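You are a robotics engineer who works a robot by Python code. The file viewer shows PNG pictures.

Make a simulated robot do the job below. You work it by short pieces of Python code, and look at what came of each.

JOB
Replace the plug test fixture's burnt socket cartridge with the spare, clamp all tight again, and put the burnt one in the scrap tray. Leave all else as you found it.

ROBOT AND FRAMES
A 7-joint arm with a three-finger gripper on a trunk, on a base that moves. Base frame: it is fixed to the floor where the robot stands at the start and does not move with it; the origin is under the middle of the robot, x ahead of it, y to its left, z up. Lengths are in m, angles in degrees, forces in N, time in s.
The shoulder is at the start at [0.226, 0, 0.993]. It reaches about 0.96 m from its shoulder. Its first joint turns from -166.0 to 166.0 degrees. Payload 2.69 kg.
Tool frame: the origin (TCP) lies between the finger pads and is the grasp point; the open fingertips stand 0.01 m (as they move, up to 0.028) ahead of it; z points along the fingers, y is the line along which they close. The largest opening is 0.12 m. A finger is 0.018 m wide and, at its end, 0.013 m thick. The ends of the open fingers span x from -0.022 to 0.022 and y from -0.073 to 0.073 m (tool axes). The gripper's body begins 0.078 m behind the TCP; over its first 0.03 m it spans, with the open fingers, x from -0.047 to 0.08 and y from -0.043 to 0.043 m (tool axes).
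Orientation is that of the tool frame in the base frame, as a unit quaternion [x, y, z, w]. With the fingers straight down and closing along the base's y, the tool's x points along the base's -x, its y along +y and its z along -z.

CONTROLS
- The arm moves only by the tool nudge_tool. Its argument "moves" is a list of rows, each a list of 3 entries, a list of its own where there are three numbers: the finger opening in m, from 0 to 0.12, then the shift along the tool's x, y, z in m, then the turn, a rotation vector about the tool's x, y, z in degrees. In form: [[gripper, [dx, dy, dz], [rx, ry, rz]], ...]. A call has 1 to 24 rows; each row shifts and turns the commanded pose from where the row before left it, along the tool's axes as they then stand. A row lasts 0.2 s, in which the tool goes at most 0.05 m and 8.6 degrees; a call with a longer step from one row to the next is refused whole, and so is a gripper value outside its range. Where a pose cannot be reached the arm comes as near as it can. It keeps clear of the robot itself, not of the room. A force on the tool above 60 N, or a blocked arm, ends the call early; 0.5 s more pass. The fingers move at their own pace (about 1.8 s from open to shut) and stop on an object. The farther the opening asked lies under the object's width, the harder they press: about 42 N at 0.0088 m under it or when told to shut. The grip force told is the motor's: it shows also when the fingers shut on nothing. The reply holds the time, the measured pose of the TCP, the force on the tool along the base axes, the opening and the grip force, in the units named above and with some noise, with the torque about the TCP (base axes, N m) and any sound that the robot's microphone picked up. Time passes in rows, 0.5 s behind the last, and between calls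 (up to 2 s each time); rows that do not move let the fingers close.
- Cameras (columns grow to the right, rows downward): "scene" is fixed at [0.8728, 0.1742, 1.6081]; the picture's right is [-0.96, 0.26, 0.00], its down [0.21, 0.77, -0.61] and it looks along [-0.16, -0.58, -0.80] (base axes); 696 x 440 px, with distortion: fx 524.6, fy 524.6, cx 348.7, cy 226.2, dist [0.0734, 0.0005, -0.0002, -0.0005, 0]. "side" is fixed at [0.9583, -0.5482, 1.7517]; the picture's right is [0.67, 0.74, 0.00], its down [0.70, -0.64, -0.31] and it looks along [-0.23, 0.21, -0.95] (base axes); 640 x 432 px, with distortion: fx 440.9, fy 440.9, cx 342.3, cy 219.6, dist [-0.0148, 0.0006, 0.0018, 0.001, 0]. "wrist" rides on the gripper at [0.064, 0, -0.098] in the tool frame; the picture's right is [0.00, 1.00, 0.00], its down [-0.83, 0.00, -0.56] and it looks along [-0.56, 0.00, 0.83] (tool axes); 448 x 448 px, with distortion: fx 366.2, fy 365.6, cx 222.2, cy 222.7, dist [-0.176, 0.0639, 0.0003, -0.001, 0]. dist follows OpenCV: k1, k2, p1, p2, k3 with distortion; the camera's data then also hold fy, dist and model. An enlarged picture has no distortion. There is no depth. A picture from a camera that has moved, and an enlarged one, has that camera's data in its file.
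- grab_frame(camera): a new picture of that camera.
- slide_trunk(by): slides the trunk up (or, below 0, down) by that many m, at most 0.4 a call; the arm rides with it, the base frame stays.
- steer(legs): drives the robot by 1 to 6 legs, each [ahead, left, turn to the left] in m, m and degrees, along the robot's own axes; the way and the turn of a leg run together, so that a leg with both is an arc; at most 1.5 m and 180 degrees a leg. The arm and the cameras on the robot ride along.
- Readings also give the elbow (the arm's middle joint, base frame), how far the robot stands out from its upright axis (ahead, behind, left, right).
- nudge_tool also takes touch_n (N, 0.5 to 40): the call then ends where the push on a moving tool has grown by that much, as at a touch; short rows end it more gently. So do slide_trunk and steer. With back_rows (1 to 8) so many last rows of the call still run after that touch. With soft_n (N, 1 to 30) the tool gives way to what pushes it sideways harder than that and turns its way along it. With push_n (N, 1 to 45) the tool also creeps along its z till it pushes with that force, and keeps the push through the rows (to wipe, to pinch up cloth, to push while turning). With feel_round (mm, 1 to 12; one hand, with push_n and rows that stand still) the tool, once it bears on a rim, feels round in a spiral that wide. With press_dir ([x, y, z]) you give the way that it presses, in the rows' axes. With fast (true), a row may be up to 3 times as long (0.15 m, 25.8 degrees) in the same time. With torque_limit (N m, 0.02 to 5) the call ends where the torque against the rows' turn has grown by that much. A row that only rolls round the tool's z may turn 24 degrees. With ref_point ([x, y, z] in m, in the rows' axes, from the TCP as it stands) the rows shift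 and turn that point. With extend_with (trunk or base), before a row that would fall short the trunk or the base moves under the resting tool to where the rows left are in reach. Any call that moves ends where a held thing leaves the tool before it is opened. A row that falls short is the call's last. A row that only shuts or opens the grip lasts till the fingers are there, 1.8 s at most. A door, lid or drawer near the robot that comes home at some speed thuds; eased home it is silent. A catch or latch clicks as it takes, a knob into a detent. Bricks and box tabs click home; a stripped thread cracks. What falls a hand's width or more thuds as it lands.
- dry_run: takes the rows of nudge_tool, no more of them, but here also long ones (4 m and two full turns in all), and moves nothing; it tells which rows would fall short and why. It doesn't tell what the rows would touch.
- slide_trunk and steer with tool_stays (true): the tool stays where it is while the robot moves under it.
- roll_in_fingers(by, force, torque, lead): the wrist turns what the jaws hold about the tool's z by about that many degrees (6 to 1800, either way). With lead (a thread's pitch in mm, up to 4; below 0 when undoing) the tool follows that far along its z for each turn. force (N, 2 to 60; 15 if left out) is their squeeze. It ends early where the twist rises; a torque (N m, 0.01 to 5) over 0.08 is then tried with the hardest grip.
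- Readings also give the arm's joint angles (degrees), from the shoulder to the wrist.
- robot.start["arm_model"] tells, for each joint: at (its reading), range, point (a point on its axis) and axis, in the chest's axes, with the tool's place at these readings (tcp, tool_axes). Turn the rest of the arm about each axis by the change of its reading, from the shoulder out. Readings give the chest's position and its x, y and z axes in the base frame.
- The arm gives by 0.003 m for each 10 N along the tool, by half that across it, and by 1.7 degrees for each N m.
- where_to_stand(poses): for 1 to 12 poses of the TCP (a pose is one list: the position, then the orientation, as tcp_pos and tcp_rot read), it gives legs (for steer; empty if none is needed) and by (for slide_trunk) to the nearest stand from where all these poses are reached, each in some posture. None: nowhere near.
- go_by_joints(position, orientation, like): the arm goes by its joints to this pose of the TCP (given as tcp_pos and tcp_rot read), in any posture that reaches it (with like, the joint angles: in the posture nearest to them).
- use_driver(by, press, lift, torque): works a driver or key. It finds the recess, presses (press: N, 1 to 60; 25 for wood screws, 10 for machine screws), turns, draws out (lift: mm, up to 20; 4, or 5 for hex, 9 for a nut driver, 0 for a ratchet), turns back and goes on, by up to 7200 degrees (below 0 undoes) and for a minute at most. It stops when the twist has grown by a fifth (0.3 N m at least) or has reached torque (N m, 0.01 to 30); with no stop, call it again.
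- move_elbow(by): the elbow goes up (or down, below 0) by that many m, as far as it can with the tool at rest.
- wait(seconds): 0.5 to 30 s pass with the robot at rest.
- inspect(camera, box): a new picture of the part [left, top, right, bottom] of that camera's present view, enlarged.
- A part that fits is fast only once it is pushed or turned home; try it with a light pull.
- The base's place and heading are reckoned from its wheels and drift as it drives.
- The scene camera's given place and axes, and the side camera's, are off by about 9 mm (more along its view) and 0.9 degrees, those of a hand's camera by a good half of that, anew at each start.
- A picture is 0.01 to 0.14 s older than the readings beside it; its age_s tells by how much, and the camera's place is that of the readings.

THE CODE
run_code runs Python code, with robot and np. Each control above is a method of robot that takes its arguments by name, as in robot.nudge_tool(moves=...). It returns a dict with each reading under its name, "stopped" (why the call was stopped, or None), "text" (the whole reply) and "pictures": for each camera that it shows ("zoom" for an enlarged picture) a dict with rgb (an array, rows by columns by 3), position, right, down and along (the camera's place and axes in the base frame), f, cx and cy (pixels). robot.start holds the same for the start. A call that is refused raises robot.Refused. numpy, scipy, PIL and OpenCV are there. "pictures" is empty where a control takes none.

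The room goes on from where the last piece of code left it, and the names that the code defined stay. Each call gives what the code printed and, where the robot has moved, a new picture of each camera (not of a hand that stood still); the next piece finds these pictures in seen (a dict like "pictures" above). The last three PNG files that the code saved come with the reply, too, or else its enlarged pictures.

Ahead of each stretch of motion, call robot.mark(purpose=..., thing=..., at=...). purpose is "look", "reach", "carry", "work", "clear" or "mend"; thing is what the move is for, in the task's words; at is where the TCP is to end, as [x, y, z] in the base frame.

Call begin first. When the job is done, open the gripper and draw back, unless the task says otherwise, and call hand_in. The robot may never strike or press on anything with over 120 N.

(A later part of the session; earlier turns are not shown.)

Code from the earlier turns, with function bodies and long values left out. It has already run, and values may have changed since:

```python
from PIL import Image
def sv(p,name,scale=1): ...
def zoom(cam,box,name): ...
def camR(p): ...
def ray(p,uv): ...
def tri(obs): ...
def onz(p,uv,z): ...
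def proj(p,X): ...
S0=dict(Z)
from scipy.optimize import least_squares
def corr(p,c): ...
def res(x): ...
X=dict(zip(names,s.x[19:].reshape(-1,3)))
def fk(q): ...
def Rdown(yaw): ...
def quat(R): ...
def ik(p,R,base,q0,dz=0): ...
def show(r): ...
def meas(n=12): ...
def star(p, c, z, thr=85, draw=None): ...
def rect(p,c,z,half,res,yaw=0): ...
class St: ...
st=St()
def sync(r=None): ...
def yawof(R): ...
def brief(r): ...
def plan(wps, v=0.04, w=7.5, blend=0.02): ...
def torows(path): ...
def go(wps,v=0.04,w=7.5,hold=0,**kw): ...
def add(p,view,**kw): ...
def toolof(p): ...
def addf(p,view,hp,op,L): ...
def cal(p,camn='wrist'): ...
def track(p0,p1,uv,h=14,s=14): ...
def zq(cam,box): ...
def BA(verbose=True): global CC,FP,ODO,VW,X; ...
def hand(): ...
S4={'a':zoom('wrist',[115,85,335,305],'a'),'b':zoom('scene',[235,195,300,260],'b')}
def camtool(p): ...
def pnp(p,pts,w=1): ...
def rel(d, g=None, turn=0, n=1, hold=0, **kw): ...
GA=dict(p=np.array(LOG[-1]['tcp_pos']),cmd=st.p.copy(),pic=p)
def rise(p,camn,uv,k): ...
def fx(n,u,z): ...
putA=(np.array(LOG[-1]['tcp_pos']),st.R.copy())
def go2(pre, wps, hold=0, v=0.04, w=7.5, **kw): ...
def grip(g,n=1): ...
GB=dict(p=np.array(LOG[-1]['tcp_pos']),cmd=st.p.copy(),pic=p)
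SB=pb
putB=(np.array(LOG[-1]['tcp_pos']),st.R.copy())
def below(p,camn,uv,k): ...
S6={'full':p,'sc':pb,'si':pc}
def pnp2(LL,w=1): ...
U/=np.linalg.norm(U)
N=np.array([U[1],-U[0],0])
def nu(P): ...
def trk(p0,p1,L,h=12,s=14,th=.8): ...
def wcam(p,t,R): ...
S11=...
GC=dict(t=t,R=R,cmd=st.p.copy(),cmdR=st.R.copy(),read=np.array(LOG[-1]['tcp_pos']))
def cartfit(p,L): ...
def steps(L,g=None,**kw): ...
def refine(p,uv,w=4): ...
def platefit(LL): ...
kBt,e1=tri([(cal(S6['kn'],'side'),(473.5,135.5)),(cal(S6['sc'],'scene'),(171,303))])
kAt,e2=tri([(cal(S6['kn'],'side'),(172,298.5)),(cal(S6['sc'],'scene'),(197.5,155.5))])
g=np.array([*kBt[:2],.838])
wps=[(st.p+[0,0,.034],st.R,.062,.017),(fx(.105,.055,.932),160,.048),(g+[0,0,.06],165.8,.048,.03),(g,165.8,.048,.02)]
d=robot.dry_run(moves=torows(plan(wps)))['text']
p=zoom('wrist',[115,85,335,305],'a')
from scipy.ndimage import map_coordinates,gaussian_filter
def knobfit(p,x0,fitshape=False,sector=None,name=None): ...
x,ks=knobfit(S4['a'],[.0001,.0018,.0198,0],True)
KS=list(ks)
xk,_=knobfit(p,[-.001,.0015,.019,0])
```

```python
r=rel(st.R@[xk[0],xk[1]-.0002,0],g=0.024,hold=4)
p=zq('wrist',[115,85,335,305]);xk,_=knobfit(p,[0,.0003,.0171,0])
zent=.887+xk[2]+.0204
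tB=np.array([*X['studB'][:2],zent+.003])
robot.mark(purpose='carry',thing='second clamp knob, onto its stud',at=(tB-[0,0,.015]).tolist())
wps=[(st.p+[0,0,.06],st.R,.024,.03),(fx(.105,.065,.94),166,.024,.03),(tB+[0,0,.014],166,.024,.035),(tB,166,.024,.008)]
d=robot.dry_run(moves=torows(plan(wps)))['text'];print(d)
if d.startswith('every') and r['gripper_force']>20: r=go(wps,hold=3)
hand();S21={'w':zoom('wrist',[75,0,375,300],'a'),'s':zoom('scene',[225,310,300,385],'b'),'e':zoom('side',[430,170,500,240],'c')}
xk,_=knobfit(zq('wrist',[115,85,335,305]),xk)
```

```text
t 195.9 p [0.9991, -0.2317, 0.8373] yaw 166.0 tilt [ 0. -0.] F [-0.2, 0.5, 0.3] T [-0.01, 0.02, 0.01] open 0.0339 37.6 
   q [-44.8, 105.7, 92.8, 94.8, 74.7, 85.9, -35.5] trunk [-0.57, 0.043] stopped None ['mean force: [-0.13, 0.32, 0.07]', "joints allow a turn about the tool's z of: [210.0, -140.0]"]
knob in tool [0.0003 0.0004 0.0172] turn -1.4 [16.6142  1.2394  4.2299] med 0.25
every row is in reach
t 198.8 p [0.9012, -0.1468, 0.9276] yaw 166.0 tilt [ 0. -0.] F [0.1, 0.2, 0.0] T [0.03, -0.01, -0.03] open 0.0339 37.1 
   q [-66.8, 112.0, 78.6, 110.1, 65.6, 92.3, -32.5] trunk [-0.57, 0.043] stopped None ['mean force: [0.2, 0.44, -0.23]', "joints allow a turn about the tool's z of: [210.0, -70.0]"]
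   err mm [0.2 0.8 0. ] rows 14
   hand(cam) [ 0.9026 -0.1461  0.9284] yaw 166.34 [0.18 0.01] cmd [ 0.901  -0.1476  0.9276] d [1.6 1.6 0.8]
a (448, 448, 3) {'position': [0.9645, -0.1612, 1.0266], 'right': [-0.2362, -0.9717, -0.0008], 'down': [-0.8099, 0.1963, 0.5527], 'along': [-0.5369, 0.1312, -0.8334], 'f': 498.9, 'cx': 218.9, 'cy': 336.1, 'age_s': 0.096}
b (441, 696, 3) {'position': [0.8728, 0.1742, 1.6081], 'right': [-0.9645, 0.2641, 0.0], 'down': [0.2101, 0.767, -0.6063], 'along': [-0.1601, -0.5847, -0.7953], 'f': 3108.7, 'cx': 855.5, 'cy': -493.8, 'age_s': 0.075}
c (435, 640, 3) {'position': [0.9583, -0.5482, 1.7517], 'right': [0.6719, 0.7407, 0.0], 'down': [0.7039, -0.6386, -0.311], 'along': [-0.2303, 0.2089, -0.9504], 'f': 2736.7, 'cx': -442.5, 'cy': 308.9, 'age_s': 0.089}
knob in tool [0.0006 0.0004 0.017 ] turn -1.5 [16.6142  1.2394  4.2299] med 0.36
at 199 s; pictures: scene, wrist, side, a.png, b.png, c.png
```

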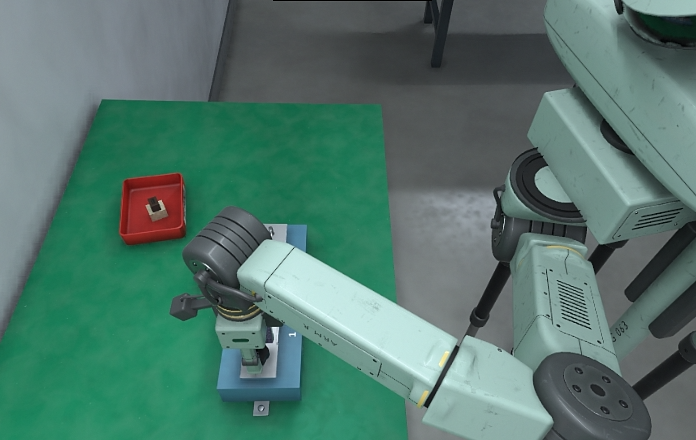

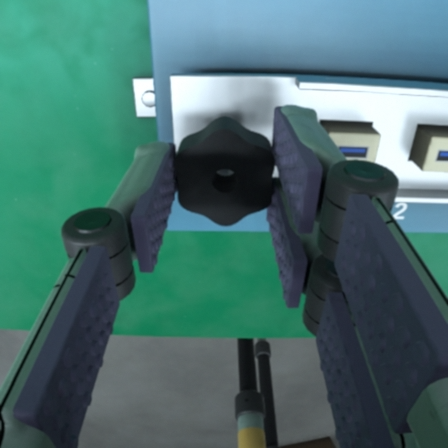

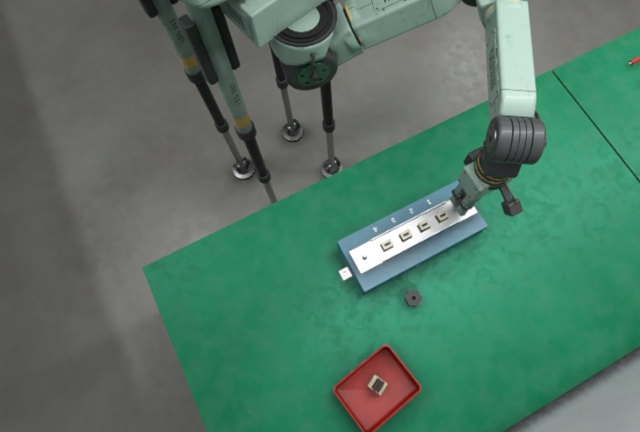

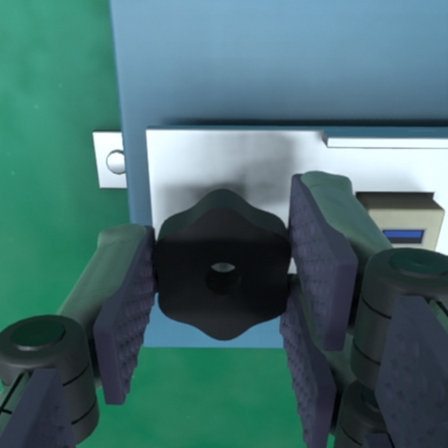

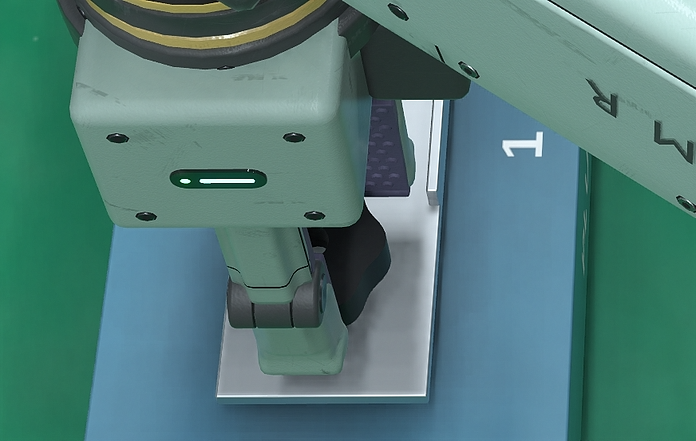

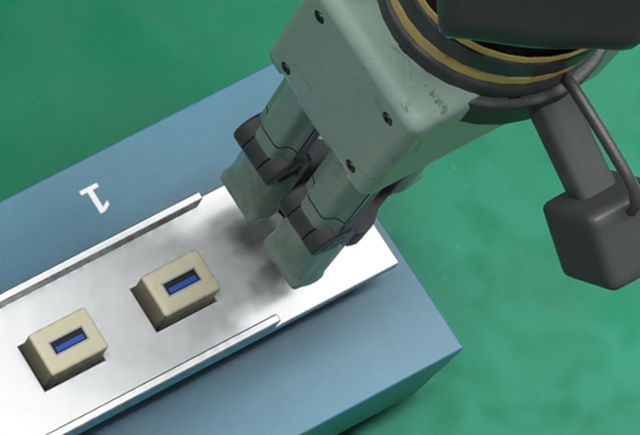

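```python
S21['a']=zoom('wrist',[120,40,340,260],'a');S21['b']=zoom('wrist',[278,50,448,220],'b')
for k in ['pB_far','ribB_far','c1','c2','bB_near']: print(k,proj(cal(S21['a']),X[k]),proj(cal(S21['b']),X[k]))
# plate shift since the start, from the fixed cameras
print([ (np.array(track(S0['a'],S21['s'],uv,h=8,s=5)[0])-uv).round(2) for uv in [(217.5,397),(428,396),(438,191)]],[ (np.array(track(SB,S21['e'],uv,h=8,s=5)[0])-uv).round(2) for uv in [(398,262),(278,320),(198,193),(181,283)]])
```

```text
a (448, 448, 3) {'position': [0.9645, -0.1612, 1.0266], 'right': [-0.2362, -0.9717, -0.0008], 'down': [-0.8099, 0.1963, 0.5527], 'along': [-0.5369, 0.1312, -0.8334], 'f': 701.9, 'cx': 207.0, 'cy': 374.3, 'age_s': 0.096}
b (448, 448, 3) {'position': [0.9645, -0.1612, 1.0266], 'right': [-0.2362, -0.9717, -0.0008], 'down': [-0.8099, 0.1963, 0.5527], 'along': [-0.5369, 0.1312, -0.8334], 'f': 844.2, 'cx': -129.4, 'cy': 448.0, 'age_s': 0.096}
pB_far [[113.0907  93.3794]] [[-242.348   110.1269]]
ribB_far [[368.5484 105.4762]] [[ 64.9    124.6761]]
c1 [[472.9829 242.027 ]] [[190.5071 288.9105]]
c2 [[687.6786 244.0108]] [[448.7292 291.2966]]
bB_near [[106.1444 394.1087]] [[-250.7026  471.8246]]
[array([-0.65,  0.72]), array([-0.14,  0.51]), array([-0.  ,  0.26])] [array([ 0.38, -0.04]), array([0.23, 0.15]), array([0.2, 0. ]), array([0.02, 0.03])]
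at 199 s; pictures: a.png, b.png
```

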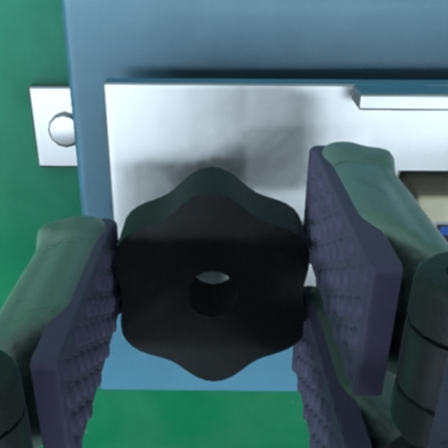

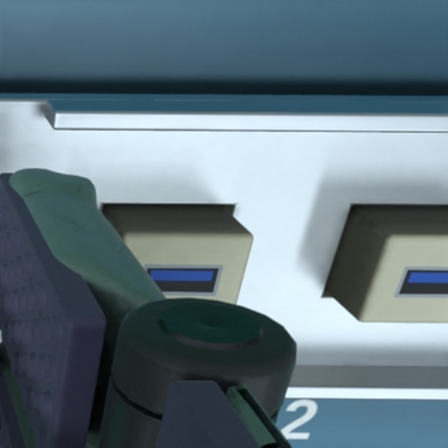

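```python
q=wcam(S11['t'],GC['t'],GC['R']);print('socket frame',[(nu(onz(q,uv,.8834))-nu(X['c4']))[:2] for uv in [(196,48),(241,48),(239,162),(198,162)]])
sh=U*.0001+N*.0001
t,R=pnp2([(S21['a'],[(X['pB_far']+sh,(105,84)),(X['ribB_far']+sh,(361,95.5))]),(S21['b'],[(X['ribB_far']+sh,(56,113)),(X['c1']-U*.007+N*.003,(223,266)),(X['c1']-U*.007-N*.003,(216,295)),(X['c2']+U*.007+N*.003,(405,268)),(X['c2']+U*.007-N*.003,(395,297))])])
print('box edge',nu(onz(wcam(S21['a'],t,R),(150,389.5),.8547)),nu(onz(wcam(S21['a'],t,R),(71,87),.8547)))
kb=t+R@[.0003,.0004,.0172+.0204];print('knob bottom',nu(kb),nu(X['studB']))
```

```text
socket frame [array([ 2.69, -6.44]), array([-2.93, -6.4 ]), array([-2.81,  6.84]), array([2.72, 6.81])]
   pnp [ 0.9008 -0.1474  0.9291] n,u mm [ -0.28 117.61] yaw 166.47 [0.18 0.1 ] vs reported mm [-1.8 -1.3  0.7] rms 1.92
box edge [-59.58 134.66 854.7 ] [ 21.8  149.13 854.7 ]
knob bottom [  0.12 117.31 891.52] [ -0.   117.47 887.03]
at 199 s; pictures: none, as the robot has not moved
```

```python
r=steps([([0,0,-.002],0)]*10,touch_n=4)
hand();S22={'w':zoom('wrist',[120,40,340,260],'a'),'s':zoom('scene',[225,310,300,385],'b')}
xk,_=knobfit(zq('wrist',[115,85,335,305]),xk)
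```

```text
t 201.3 p [0.9009, -0.1466, 0.9126] yaw 166.0 tilt [ 0. -0.] F [-0.5, -0.1, 0.9] T [0.01, -0.01, 0.0] open 0.0339 37.6 
   q [-66.9, 111.0, 80.2, 111.3, 67.1, 91.0, -32.9] trunk [-0.569, 0.044] stopped stopped in row 10: the force on the tool changed by as much as was asked; the commanded pose now lies on the row's line, as far along as the tool got ["joints allow a turn about the tool's z of: [210.0, -80.0]", "stopped in row 10: the force on the tool changed by as much as was asked; the commanded pose now lies on the row's line, as far along as the tool got"]
   hand(cam) [ 0.9023 -0.1451  0.9134] yaw 166.29 [0.03 0.12] cmd [ 0.9009 -0.1466  0.9126] d [1.4 1.5 0.8]
a (448, 448, 3) {'position': [0.9644, -0.1605, 1.0114], 'right': [-0.237, -0.9715, -0.0022], 'down': [-0.8083, 0.1959, 0.5552], 'along': [-0.539, 0.1334, -0.8317], 'f': 701.9, 'cx': 207.0, 'cy': 374.3, 'age_s': 0.072}
b (441, 696, 3) {'position': [0.8728, 0.1742, 1.6081], 'right': [-0.9645, 0.2641, 0.0], 'down': [0.2101, 0.767, -0.6063], 'along': [-0.1601, -0.5847, -0.7953], 'f': 3108.7, 'cx': 855.5, 'cy': -493.8, 'age_s': 0.085}
knob in tool [0.0005 0.0004 0.0171] turn -1.6 [16.6142  1.2394  4.2299] med 0.38
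at 201 s; pictures: scene, wrist, side, a.png, b.png
```

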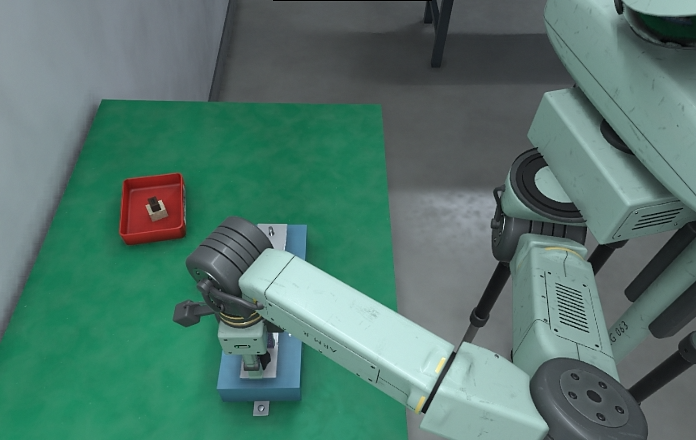

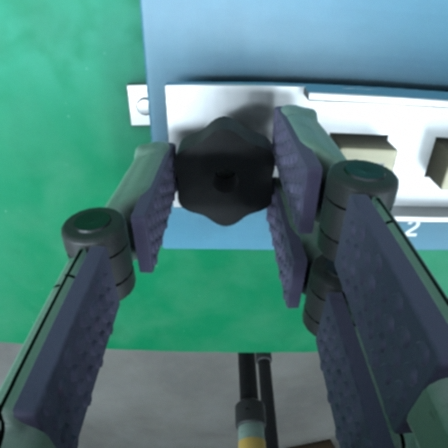

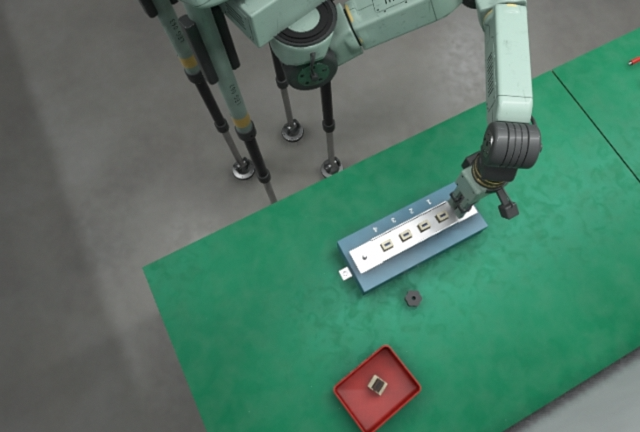

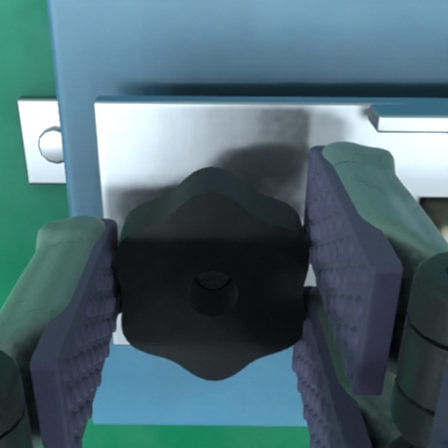

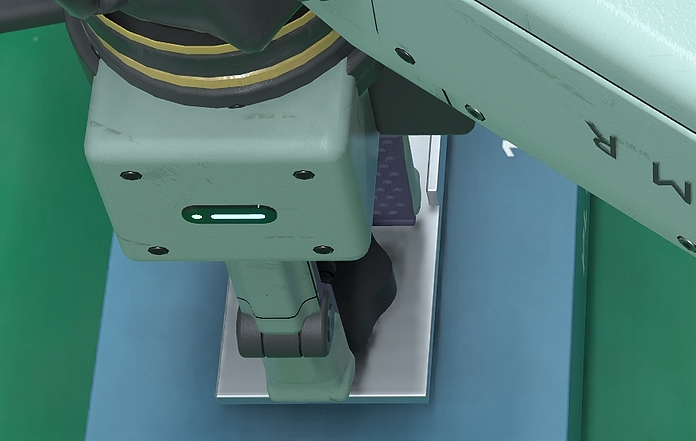

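```python
robot.mark(purpose='work',thing='clamp knob at the socket 1 end: screw tight',at=[*X['studB'][:2].tolist(),.909])
r=brief(robot.roll_in_fingers(by=360,force=20,lead=1.25));sync()
hand();S23={'w':zoom('wrist',[115,85,335,305],'a'),'s':zoom('scene',[225,310,300,385],'b'),'e':zoom('side',[430,170,500,240],'c')}
```

```text
t 213.4 p [0.9013, -0.1473, 0.9116] yaw -14.0 tilt [-0.03 -0.23] F [-0.1, 0.2, -0.5] T [0.01, -0.01, -0.04] open 0.0505 0.1 
   q [-62.0, 93.5, 68.9, 111.2, 78.3, 108.1, 141.8] trunk [-0.569, 0.044] stopped None ['mean force: [-0.17, -0.08, -0.38]', 'fingers rolled: 360.0', 'strokes: 3']
   hand(cam) [ 0.9022 -0.1475  0.9117] yaw -13.80 [-0.09 -0.33] cmd [ 0.9013 -0.1473  0.9116] d [ 0.9 -0.2  0.1]
a (448, 448, 3) {'position': [0.8402, -0.1317, 1.0097], 'right': [0.2385, 0.9711, -0.006], 'down': [0.8086, -0.1953, 0.555], 'along': [0.5378, -0.1371, -0.8318], 'f': 715.6, 'cx': 217.7, 'cy': 281.9, 'age_s': 0.091}
b (441, 696, 3) {'position': [0.8728, 0.1742, 1.6081], 'right': [-0.9645, 0.2641, 0.0], 'down': [0.2101, 0.767, -0.6063], 'along': [-0.1601, -0.5847, -0.7953], 'f': 3108.7, 'cx': 855.5, 'cy': -493.8, 'age_s': 0.07}
c (435, 640, 3) {'position': [0.9583, -0.5482, 1.7517], 'right': [0.6719, 0.7407, 0.0], 'down': [0.7039, -0.6386, -0.311], 'along': [-0.2303, 0.2089, -0.9504], 'f': 2736.7, 'cx': -442.5, 'cy': 308.9, 'age_s': 0.084}
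at 213 s; pictures: scene, wrist, side, a.png, b.png, c.png
```

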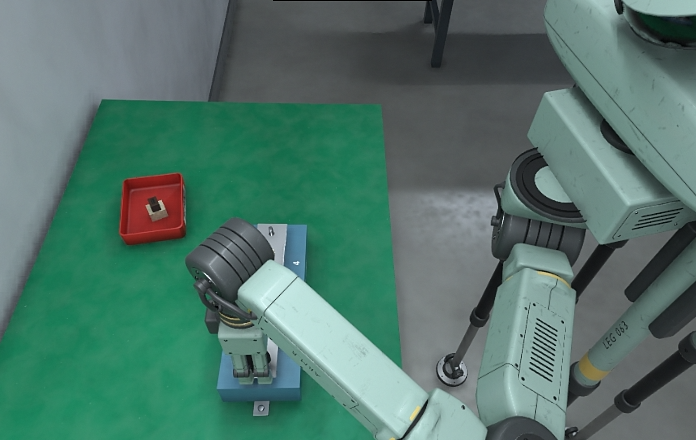

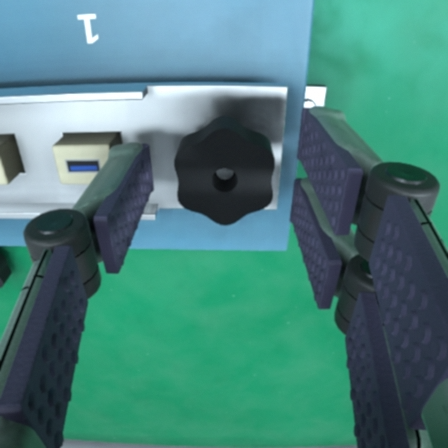

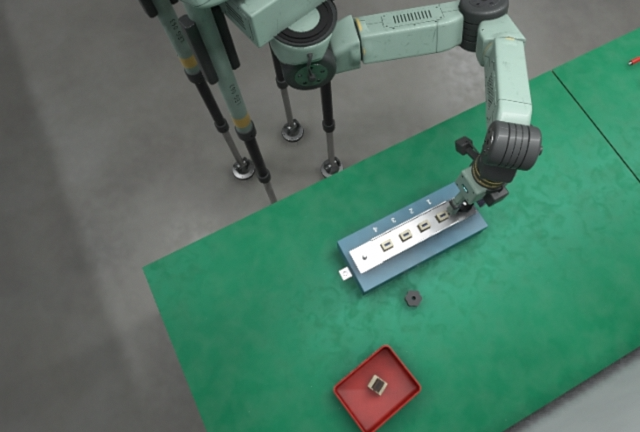

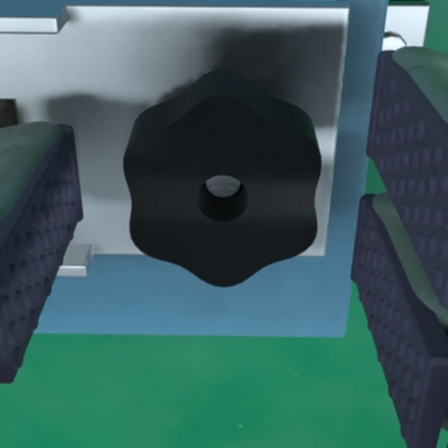

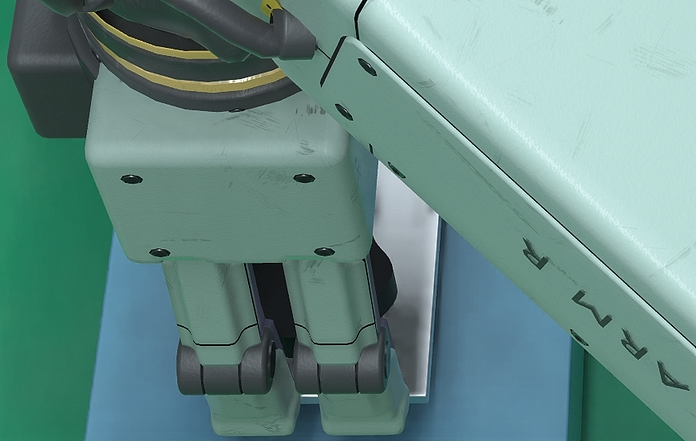

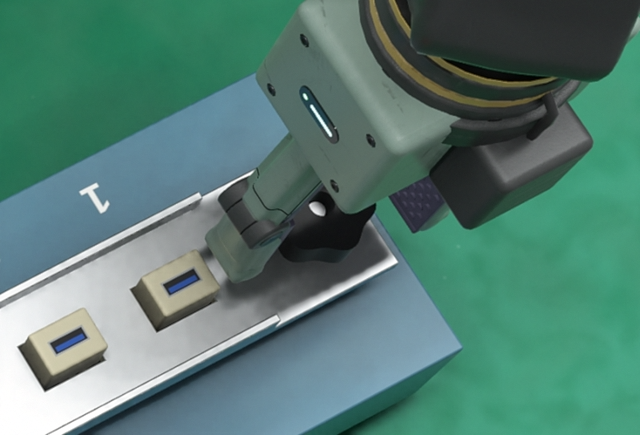

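```python
def gam(p,name,g=.5):
    Image.fromarray((255*(p['rgb']/255.)**g).astype(np.uint8)).save(name)
def studdepth(p,xk,v):
    o,d=ray(camtool(p),(proj(camtool(p),xk[:3])[0][0],v));P=o+d*((xk[0]-.00295)-o[0])/d[0];print('stud depth mm %.2f'%((P[2]-xk[2])*1000))
xk,_=knobfit(S23['w'],[0,0,.0175,0]);studdepth(S23['w'],xk,197)
x0,_=knobfit(GB['pic'],[0,0,.0186,0]);studdepth(GB['pic'],x0,206)
x1,_=knobfit(S22['w'],[.0004,.0004,.0171,0]);studdepth(S22['w'],x1,286)
t,R=pnp2([(S23['w'],[(X['pB_far']+sh,(324.5,255)),(X['pB_near']+sh,(349,9)),(X['ribB_far']+sh,(86,275)),('bB_far',(346,337))])]);print('knob top',nu(t+R@xk[:3]))
p=zq('wrist',[185,140,265,220]);gam(p,'a.png');Image.fromarray((255*(S22['w']['rgb'][240:340,163:263]/255.)**.5).astype(np.uint8)).resize((500,500),Image.BICUBIC).save('b.png')
```

```text
knob in tool [0.0003 0.0004 0.018 ] turn -0.8 [16.6142  1.2394  4.2299] med 0.19
stud depth mm 6.36
knob in tool [0.0001 0.0005 0.0188] turn -0.1 [16.6142  1.2394  4.2299] med 0.20
stud depth mm 2.51
knob in tool [0.0003 0.0005 0.0174] turn -1.6 [16.6142  1.2394  4.2299] med 0.24
stud depth mm 8.84
   pnp [ 0.901  -0.1479  0.9119] n,u mm [  0.06 117.2 ] yaw -13.85 [-0.1  -0.39] vs reported mm [-1.2 -0.4  0.2] rms 1.42
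knob top [ -0.2  117.43 893.88]
at 213 s; pictures: a.png, b.png
```

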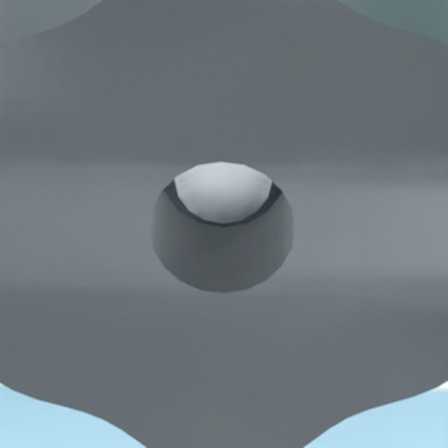

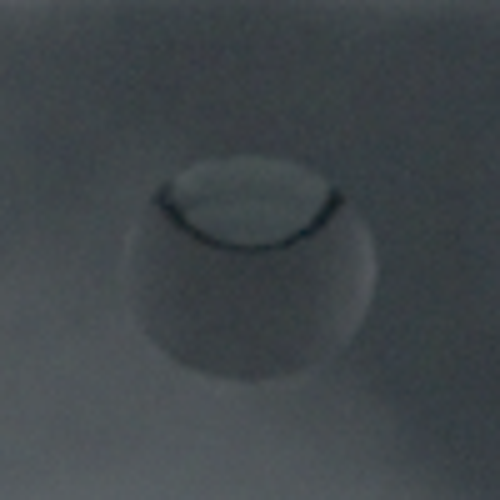

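```python
r=brief(robot.roll_in_fingers(by=1440,force=20,torque=1.0,lead=0.5));sync()
hand();S24={'w':zoom('wrist',[115,85,335,305],'a'),'s':zoom('scene',[225,310,300,385],'b'),'e':zoom('side',[430,170,500,240],'c')}
xk,_=knobfit(S24['w'],[0,0,.020,0])
```

```text
t 278.5 p [0.9015, -0.1471, 0.9078] yaw 137.7 tilt [-0.62 -0.01] F [-0.7, -0.6, 0.2] T [-0.01, 0.01, -0.02] open 0.1135 0.0 
   q [-66.2, 109.2, 79.8, 111.0, 68.1, 92.6, -5.1] trunk [-0.57, 0.043] stopped it turns too hard, or the strokes slip, at about 0.82 N m ['mean force: [0.14, 0.56, 0.18]', 'fingers rolled: 1092.0', 'strokes: 9', 'stopped: it turns too hard, or the strokes slip, at about 0.82 N m']
   hand(cam) [ 0.9018 -0.1466  0.9095] yaw 137.97 [-0.55  0.01] cmd [ 0.9015 -0.1471  0.9078] d [0.3 0.5 1.7]
a (448, 448, 3) {'position': [0.9503, -0.1895, 1.007], 'right': [-0.6695, -0.7428, 0.0063], 'down': [-0.6124, 0.5567, 0.5613], 'along': [-0.4204, 0.3719, -0.8275], 'f': 715.6, 'cx': 217.7, 'cy': 281.9, 'age_s': 0.087}
b (441, 696, 3) {'position': [0.8728, 0.1742, 1.6081], 'right': [-0.9645, 0.2641, 0.0], 'down': [0.2101, 0.767, -0.6063], 'along': [-0.1601, -0.5847, -0.7953], 'f': 3108.7, 'cx': 855.5, 'cy': -493.8, 'age_s': 0.1}
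c (435, 640, 3) {'position': [0.9583, -0.5482, 1.7517], 'right': [0.6719, 0.7407, 0.0], 'down': [0.7039, -0.6386, -0.311], 'along': [-0.2303, 0.2089, -0.9504], 'f': 2736.7, 'cx': -442.5, 'cy': 308.9, 'age_s': 0.08}
knob in tool [-0.0004  0.0002  0.0206] turn 1.4 [16.6142  1.2394  4.2299] med 0.79
at 279 s; pictures: scene, wrist, side, a.png, b.png, c.png
```

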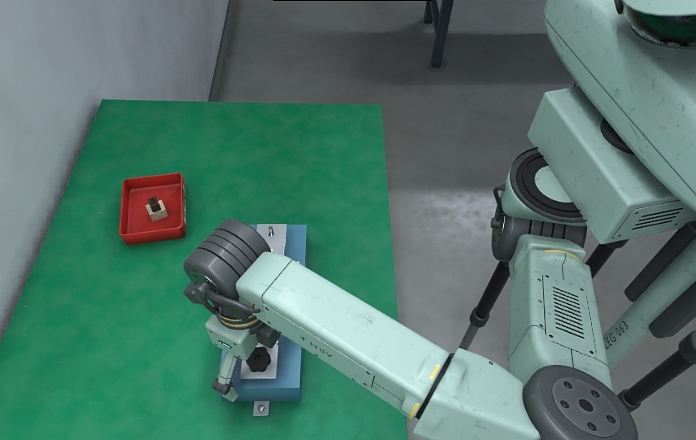

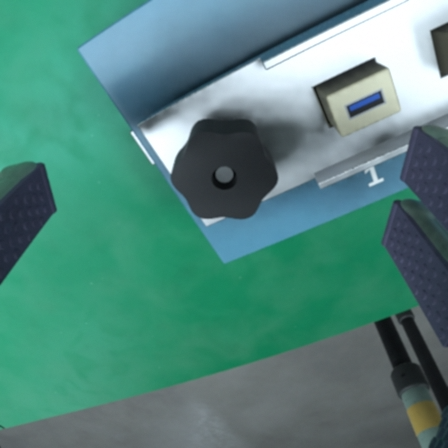

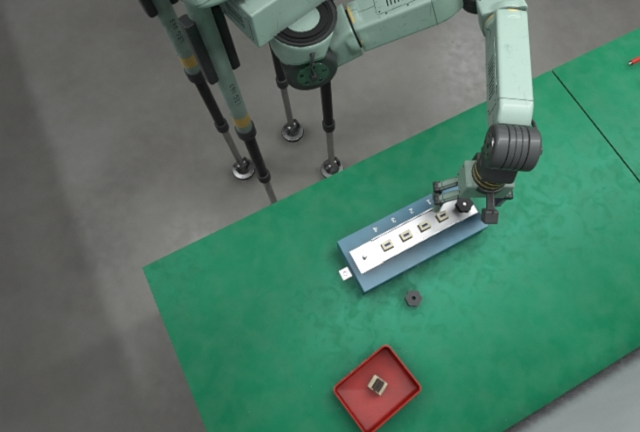

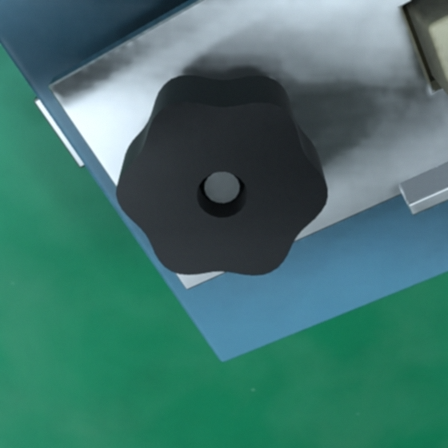

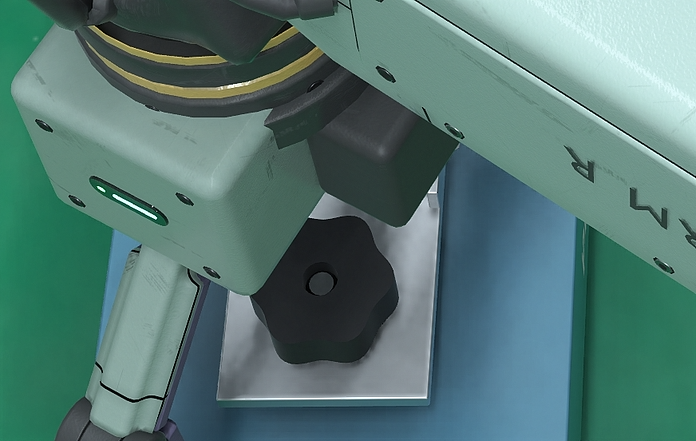

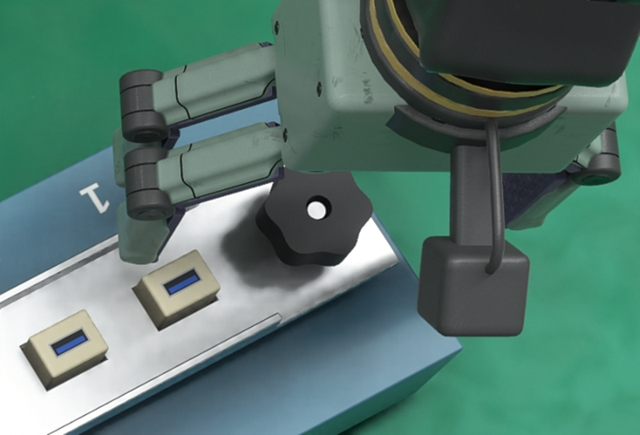

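```python
xk,_=knobfit(S24['w'],[0,0,.019,np.radians(30)]);studdepth(S24['w'],xk,203.5)
rise(S24['s'],'scene',(320,278),'kB');rise(S0['a'],'scene',(320,277.5),'kB')
t,R=toolof(S24['w']);print('lobe angle now',(yawof(R)-np.degrees(xk[3]))%60,'at thread start',(166.29+1.6)%60)
d=zoom('side',[340,215,425,285],'a');b=zoom('scene',[235,195,300,260],'b');w=zoom('wrist',[220,0,448,228],'c')
for k,uv in [('pA_near',(112,228)),('pA_far',(187,363)),('c4',(349,182))]:
    u2,_=track(S0['d'],d,uv,h=10,s=8);print(k,nu(onz(cal(d,'side'),u2,X[k][2]))-nu(onz(cal(d,'side'),uv,X[k][2])))
```

```text
knob in tool [0.0006 0.0002 0.0189] turn 30.5 [16.6142  1.2394  4.2299] med 0.20
stud depth mm 2.39
   pred [320.3873 277.8632] rise mm -0.02 lateral px [-0.3956  0.1058]
   pred [320.3873 277.8632] rise mm 0.26 lateral px [-0.2708  0.0724]
lobe angle now 47.48552287731772 at thread start 47.889999999999986
a (435, 640, 3) {'position': [0.9583, -0.5482, 1.7517], 'right': [0.6719, 0.7407, 0.0], 'down': [0.7039, -0.6386, -0.311], 'along': [-0.2303, 0.2089, -0.9504], 'f': 2740.2, 'cx': 69.9, 'cy': 28.8, 'age_s': 0.08}
b (441, 696, 3) {'position': [0.8728, 0.1742, 1.6081], 'right': [-0.9645, 0.2641, 0.0], 'down': [0.2101, 0.767, -0.6063], 'along': [-0.1601, -0.5847, -0.7953], 'f': 3561.1, 'cx': 897.5, 'cy': 211.4, 'age_s': 0.1}
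c (448, 448, 3) {'position': [0.9503, -0.1895, 1.007], 'right': [-0.6695, -0.7428, 0.0063], 'down': [-0.6124, 0.5567, 0.5613], 'along': [-0.4204, 0.3719, -0.8275], 'f': 638.6, 'cx': 3.9, 'cy': 438.1, 'age_s': 0.087}
pA_near [0.76 0.71 0.  ]
pA_far [0.75 0.89 0.  ]
c4 [ 0.35 -0.67  0.  ]
at 279 s; pictures: a.png, b.png, c.png
```

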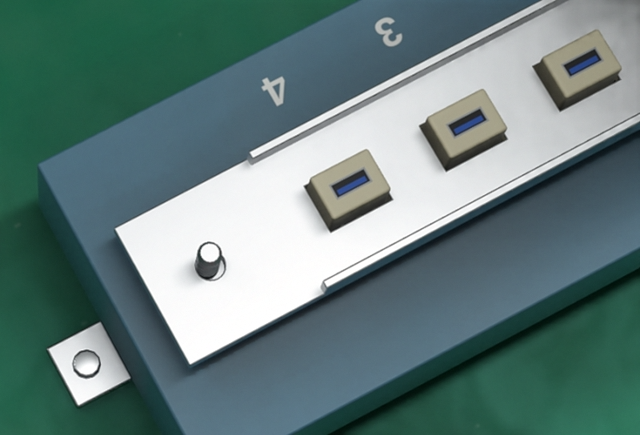

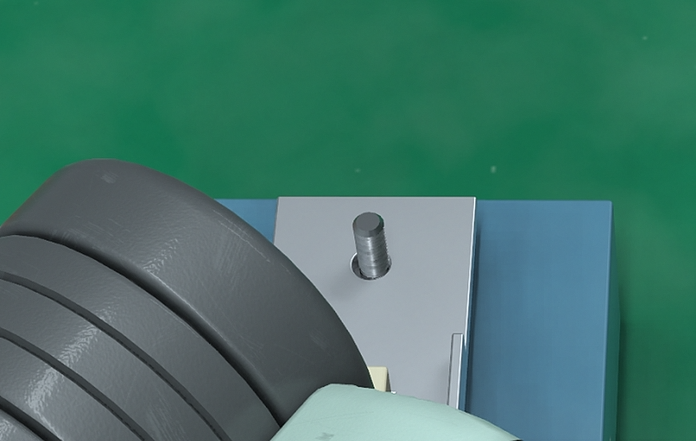

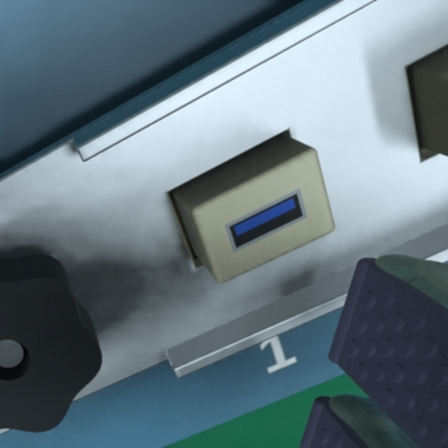

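```python
st.g=.1135
g=np.array([*kAt[:2],.8405])-[.0005,.001,0]
robot.mark(purpose='reach',thing='first clamp knob on the table',at=g.tolist())
wps=[(st.p+[0,0,.025],st.R,.1135,.025),(fx(.105,-.045,.932),162,.048),(g+[0,0,.06],165.8,.048,.03),(g,165.8,.048,.02)]
d=robot.dry_run(moves=torows(plan(wps)))['text'];print(d)
if d.startswith('every'): r=go(wps,hold=3)
hand();p=zoom('wrist',[115,85,335,305],'a');xk,_=knobfit(p,[0,0,.02,0]);S25={'s':zoom('scene',[225,310,300,385],'b')}
```

```text
every row is in reach
t 281.8 p [0.9675, -0.3492, 0.8398] yaw 165.9 tilt [-0.1   0.13] F [0.4, -0.5, -0.3] T [0.01, 0.01, 0.02] open 0.0484 0.1 
   q [-32.8, 104.6, 91.0, 96.4, 75.4, 87.6, -49.5] trunk [-0.57, 0.043] stopped None ['mean force: [-0.08, 0.46, -0.42]', "joints allow a turn about the tool's z of: [220.0, -130.0]"]
   err mm [-0.6 -0.2 -0.7] rows 16
   hand(cam) [ 0.9691 -0.3485  0.842 ] yaw 166.29 [-0.25  0.04] cmd [ 0.9681 -0.349   0.8405] d [1.  0.5 1.5]
a (448, 448, 3) {'position': [1.0317, -0.3637, 0.9397], 'right': [-0.237, -0.9715, 0.0003], 'down': [-0.8056, 0.1967, 0.5588], 'along': [-0.543, 0.1322, -0.8293], 'f': 715.6, 'cx': 217.7, 'cy': 281.9, 'age_s': 0.097}
knob in tool [ 0.0006 -0.0005  0.0207] turn 0.5 [16.6142  1.2394  4.2299] med 0.20
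b (441, 696, 3) {'position': [0.8728, 0.1742, 1.6081], 'right': [-0.9645, 0.2641, 0.0], 'down': [0.2101, 0.767, -0.6063], 'along': [-0.1601, -0.5847, -0.7953], 'f': 3108.7, 'cx': 855.5, 'cy': -493.8, 'age_s': 0.077}
at 282 s; pictures: scene, wrist, side, a.png, b.png
```

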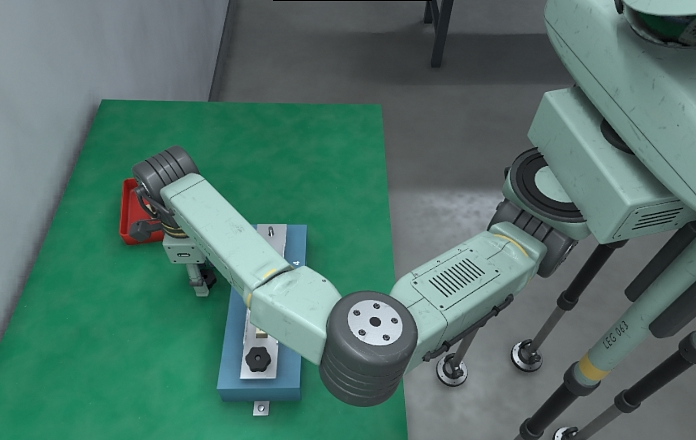

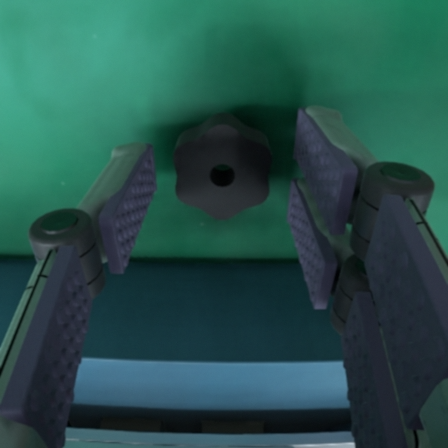

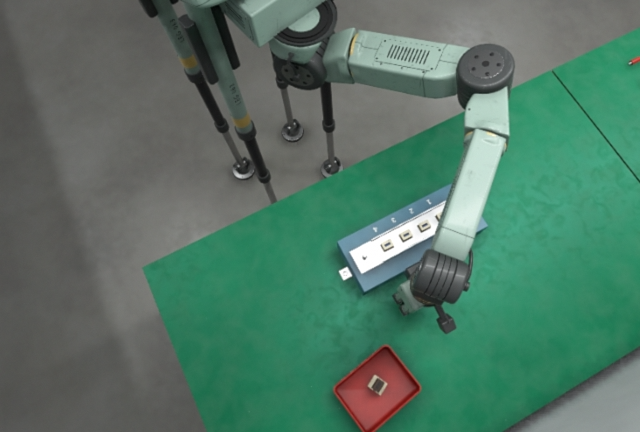

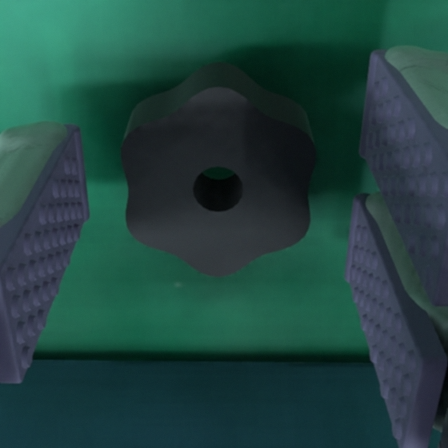

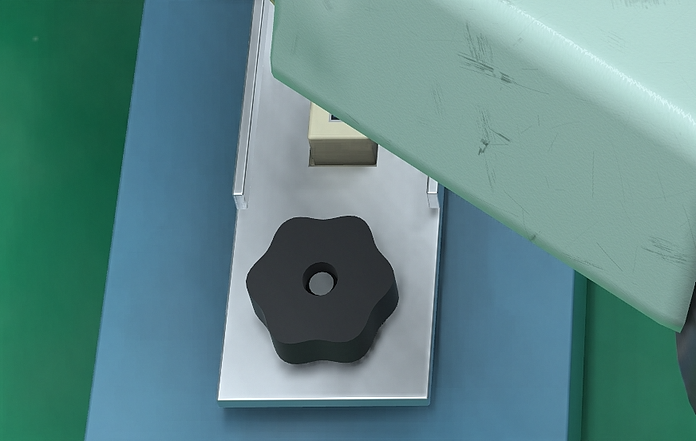

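```python
r=rel(st.R@[.0003,-.0008,0],g=0.024,hold=4)
p=zq('wrist',[115,85,335,305]);xk,_=knobfit(p,[.0004,.0003,.0207,0])
zent=.887+xk[2]+.0204
tA=np.array([*X['studA'][:2],zent+.0025])
robot.mark(purpose='carry',thing='first clamp knob, onto its stud',at=(tA-[0,0,.015]).tolist())
wps=[(st.p+[0,0,.06],st.R,.024,.03),(fx(.105,-.065,.943),166,.024,.03),(tA+[0,0,.014],166,.024,.035),(tA,166,.024,.008)]
d=robot.dry_run(moves=torows(plan(wps)))['text'];print(d)
if d.startswith('every') and r['gripper_force']>20: r=go(wps,hold=3)
hand();S26={'a':zoom('wrist',[108,40,328,260],'a'),'b':zoom('wrist',[0,50,170,220],'b'),'s':zoom('scene',[235,190,300,255],'c')}
xk,_=knobfit(zq('wrist',[115,85,335,305]),xk)
```

```text
t 283.6 p [0.9695, -0.3476, 0.8403] yaw 165.9 tilt [-0.1   0.13] F [-0.1, 0.4, -0.4] T [-0.03, 0.0, -0.02] open 0.0342 35.2 
   q [-32.9, 104.7, 91.0, 96.4, 75.4, 87.6, -49.4] trunk [-0.57, 0.043] stopped None ['mean force: [0.25, 0.0, 0.26]', "joints allow a turn about the tool's z of: [220.0, -130.0]"]
knob in tool [0.0005 0.0005 0.0208] turn 0.6 [16.6142  1.2394  4.2299] med 0.23
every row is in reach
t 286.5 p [0.8445, -0.3755, 0.9316] yaw 165.9 tilt [-0.1   0.13] F [0.7, 0.8, -0.6] T [0.0, -0.03, 0.01] open 0.0342 35.7 
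   q [-36.9, 110.5, 75.8, 113.7, 65.4, 94.2, -66.5] trunk [-0.57, 0.043] stopped None ['mean force: [0.09, -0.21, -0.14]', "joints allow a turn about the tool's z of: [240.0, -110.0]"]
   err mm [ 0.9 -0.1  0.9] rows 14
   hand(cam) [ 0.8447 -0.3742  0.932 ] yaw 166.10 [-0.16  0.01] cmd [ 0.8436 -0.3754  0.9307] d [1.1 1.2 1.3]
a (448, 448, 3) {'position': [0.9071, -0.3896, 1.0298], 'right': [-0.2402, -0.9707, 0.0004], 'down': [-0.8058, 0.1996, 0.5575], 'along': [-0.5412, 0.1335, -0.8302], 'f': 702.2, 'cx': 232.3, 'cy': 373.9, 'age_s': 0.079}
b (448, 448, 3) {'position': [0.9071, -0.3896, 1.0298], 'right': [-0.2402, -0.9707, 0.0004], 'down': [-0.8058, 0.1996, 0.5575], 'along': [-0.5412, 0.1335, -0.8302], 'f': 853.8, 'cx': 570.0, 'cy': 449.4, 'age_s': 0.079}
c (441, 696, 3) {'position': [0.8728, 0.1742, 1.6081], 'right': [-0.9645, 0.2641, 0.0], 'down': [0.2101, 0.767, -0.6063], 'along': [-0.1601, -0.5847, -0.7953], 'f': 3561.1, 'cx': 897.5, 'cy': 245.4, 'age_s': 0.091}
knob in tool [0.0005 0.0005 0.021 ] turn 0.6 [16.6142  1.2394  4.2299] med 0.22
at 287 s; pictures: scene, wrist, side, a.png, b.png, c.png
```

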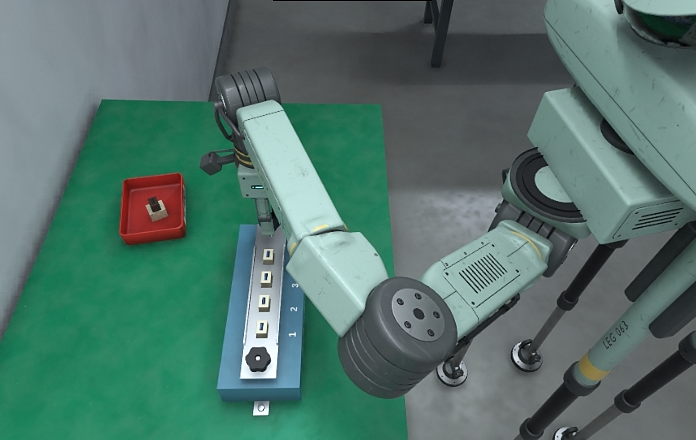

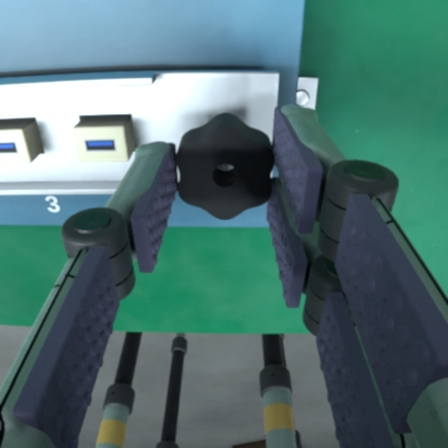

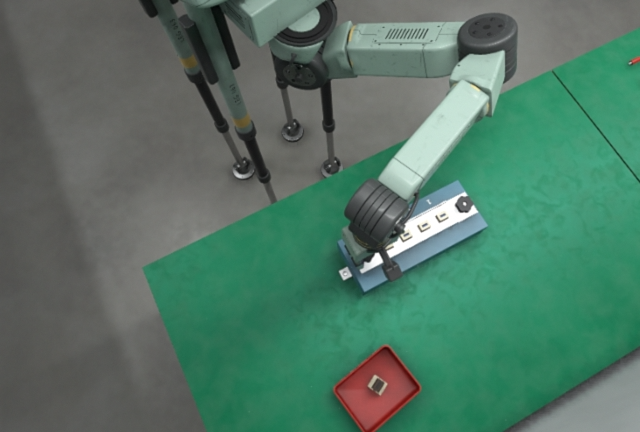

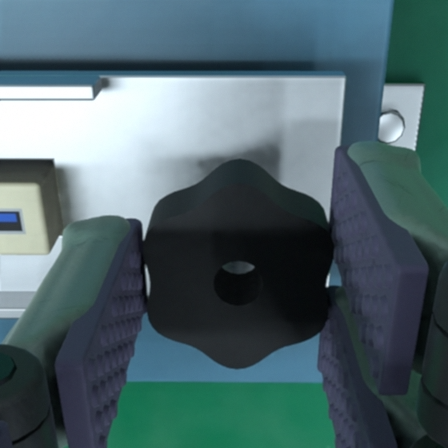

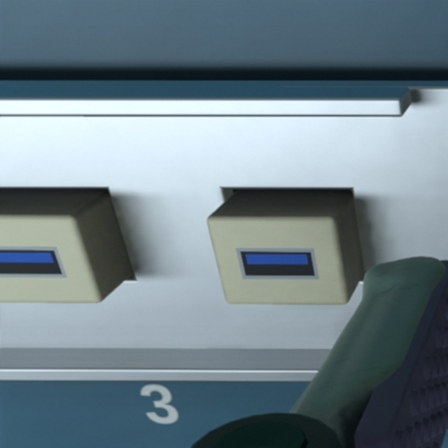

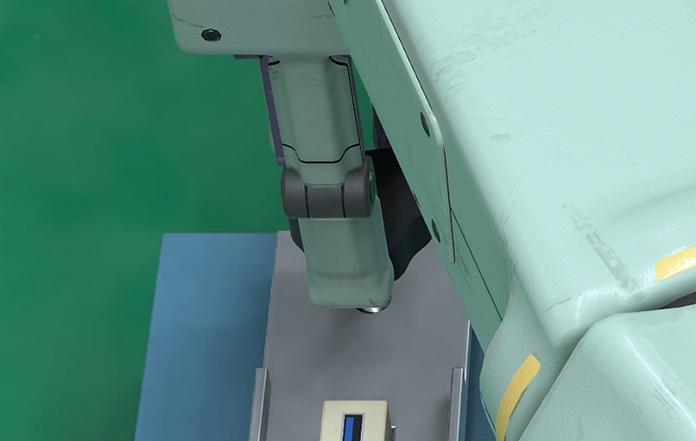

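```python
sh2=N*.00075+U*.0008
c4n=onz(cal(S24 and zq('scene',[235,212,310,292]),'scene'),track(S0['b'],zq('scene',[235,212,310,292]),(325,231),h=20,s=6)[0],X['c4'][2])-onz(cal(S0['b'],'scene'),(325,231),X['c4'][2]);print('c4 shift',c4n@N,c4n@U)
t,R=pnp2([(S26['a'],[(X['pA_far']+sh2,(345,75.5)),(X['ribA_far']+N*.0006+U*.0008,(93,85.5))]),(S26['b'],[(X['ribA_far']+N*.0006+U*.0008,(399,99)),(X['c4']+c4n,(278,264))])])
q=wcam(S26['a'],t,R);print('box edges',nu(onz(q,(230,382),.8547)),nu(onz(q,(389,30),.8547)))
kb=t+R@[xk[0],xk[1],xk[2]+.0204];print('knob bottom',nu(kb),nu(X['studA']))
```

```text
c4 shift 0.0003833234182783693 0.0001861229118055422
   pnp [ 0.8437 -0.3743  0.9321] n,u mm [  -0.22 -116.37] yaw 166.12 [-0.16  0.  ] vs reported mm [-1.  -0.1  0.2] rms 0.45
box edges [ -59.47 -114.78  854.7 ] [  32.78 -149.13  854.7 ]
knob bottom [   0.13 -116.87  890.71] [  -0.   -117.47  887.01]
at 287 s; pictures: 268_zoom.png, 269_zoom.png
```

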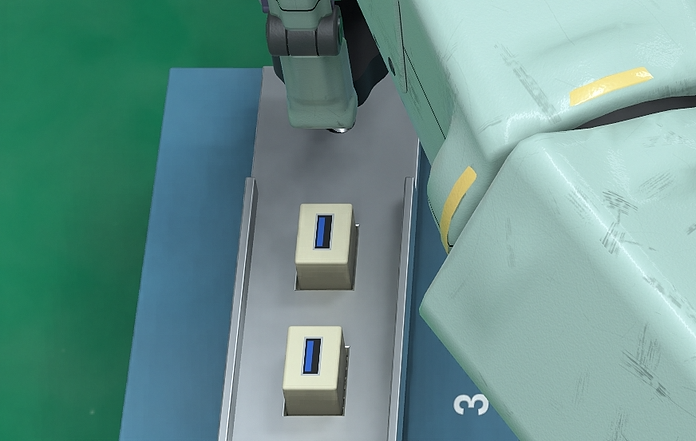

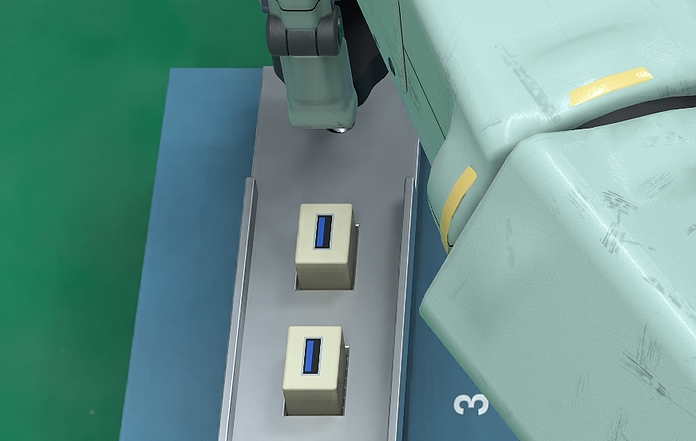

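```python
r=steps([(-U*.0006+[0,0,-.001],0)]+[([0,0,-.002],0)]*9,touch_n=4)
hand();S27={'w':zoom('wrist',[115,85,335,305],'a'),'s':zoom('scene',[235,190,300,255],'b')}
xk,_=knobfit(S27['w'],xk)
```

```text
t 289.1 p [0.8454, -0.3751, 0.9155] yaw 165.9 tilt [-0.1   0.13] F [0.9, -0.7, 0.2] T [0.01, -0.01, -0.02] open 0.0342 35.2 
   q [-36.9, 109.6, 77.4, 114.9, 66.8, 92.8, -67.1] trunk [-0.57, 0.043] stopped stopped in row 10: the force on the tool changed by as much as was asked; the commanded pose now lies on the row's line, as far along as the tool got ["joints allow a turn about the tool's z of: [240.0, -110.0]", "stopped in row 10: the force on the tool changed by as much as was asked; the commanded pose now lies on the row's line, as far along as the tool got"]
   hand(cam) [ 0.844  -0.375   0.9159] yaw 166.16 [-0.28  0.17] cmd [ 0.8454 -0.3751  0.9155] d [-1.4  0.1  0.4]
a (448, 448, 3) {'position': [0.9066, -0.3906, 1.0136], 'right': [-0.2392, -0.9709, -0.0017], 'down': [-0.8049, 0.1973, 0.5597], 'along': [-0.5431, 0.1353, -0.8287], 'f': 715.6, 'cx': 217.7, 'cy': 281.9, 'age_s': 0.095}
b (441, 696, 3) {'position': [0.8728, 0.1742, 1.6081], 'right': [-0.9645, 0.2641, 0.0], 'down': [0.2101, 0.767, -0.6063], 'along': [-0.1601, -0.5847, -0.7953], 'f': 3561.1, 'cx': 897.5, 'cy': 245.4, 'age_s': 0.074}
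knob in tool [0.0004 0.0005 0.0212] turn 0.5 [16.6142  1.2394  4.2299] med 0.24
at 289 s; pictures: scene, wrist, side, a.png, b.png
```

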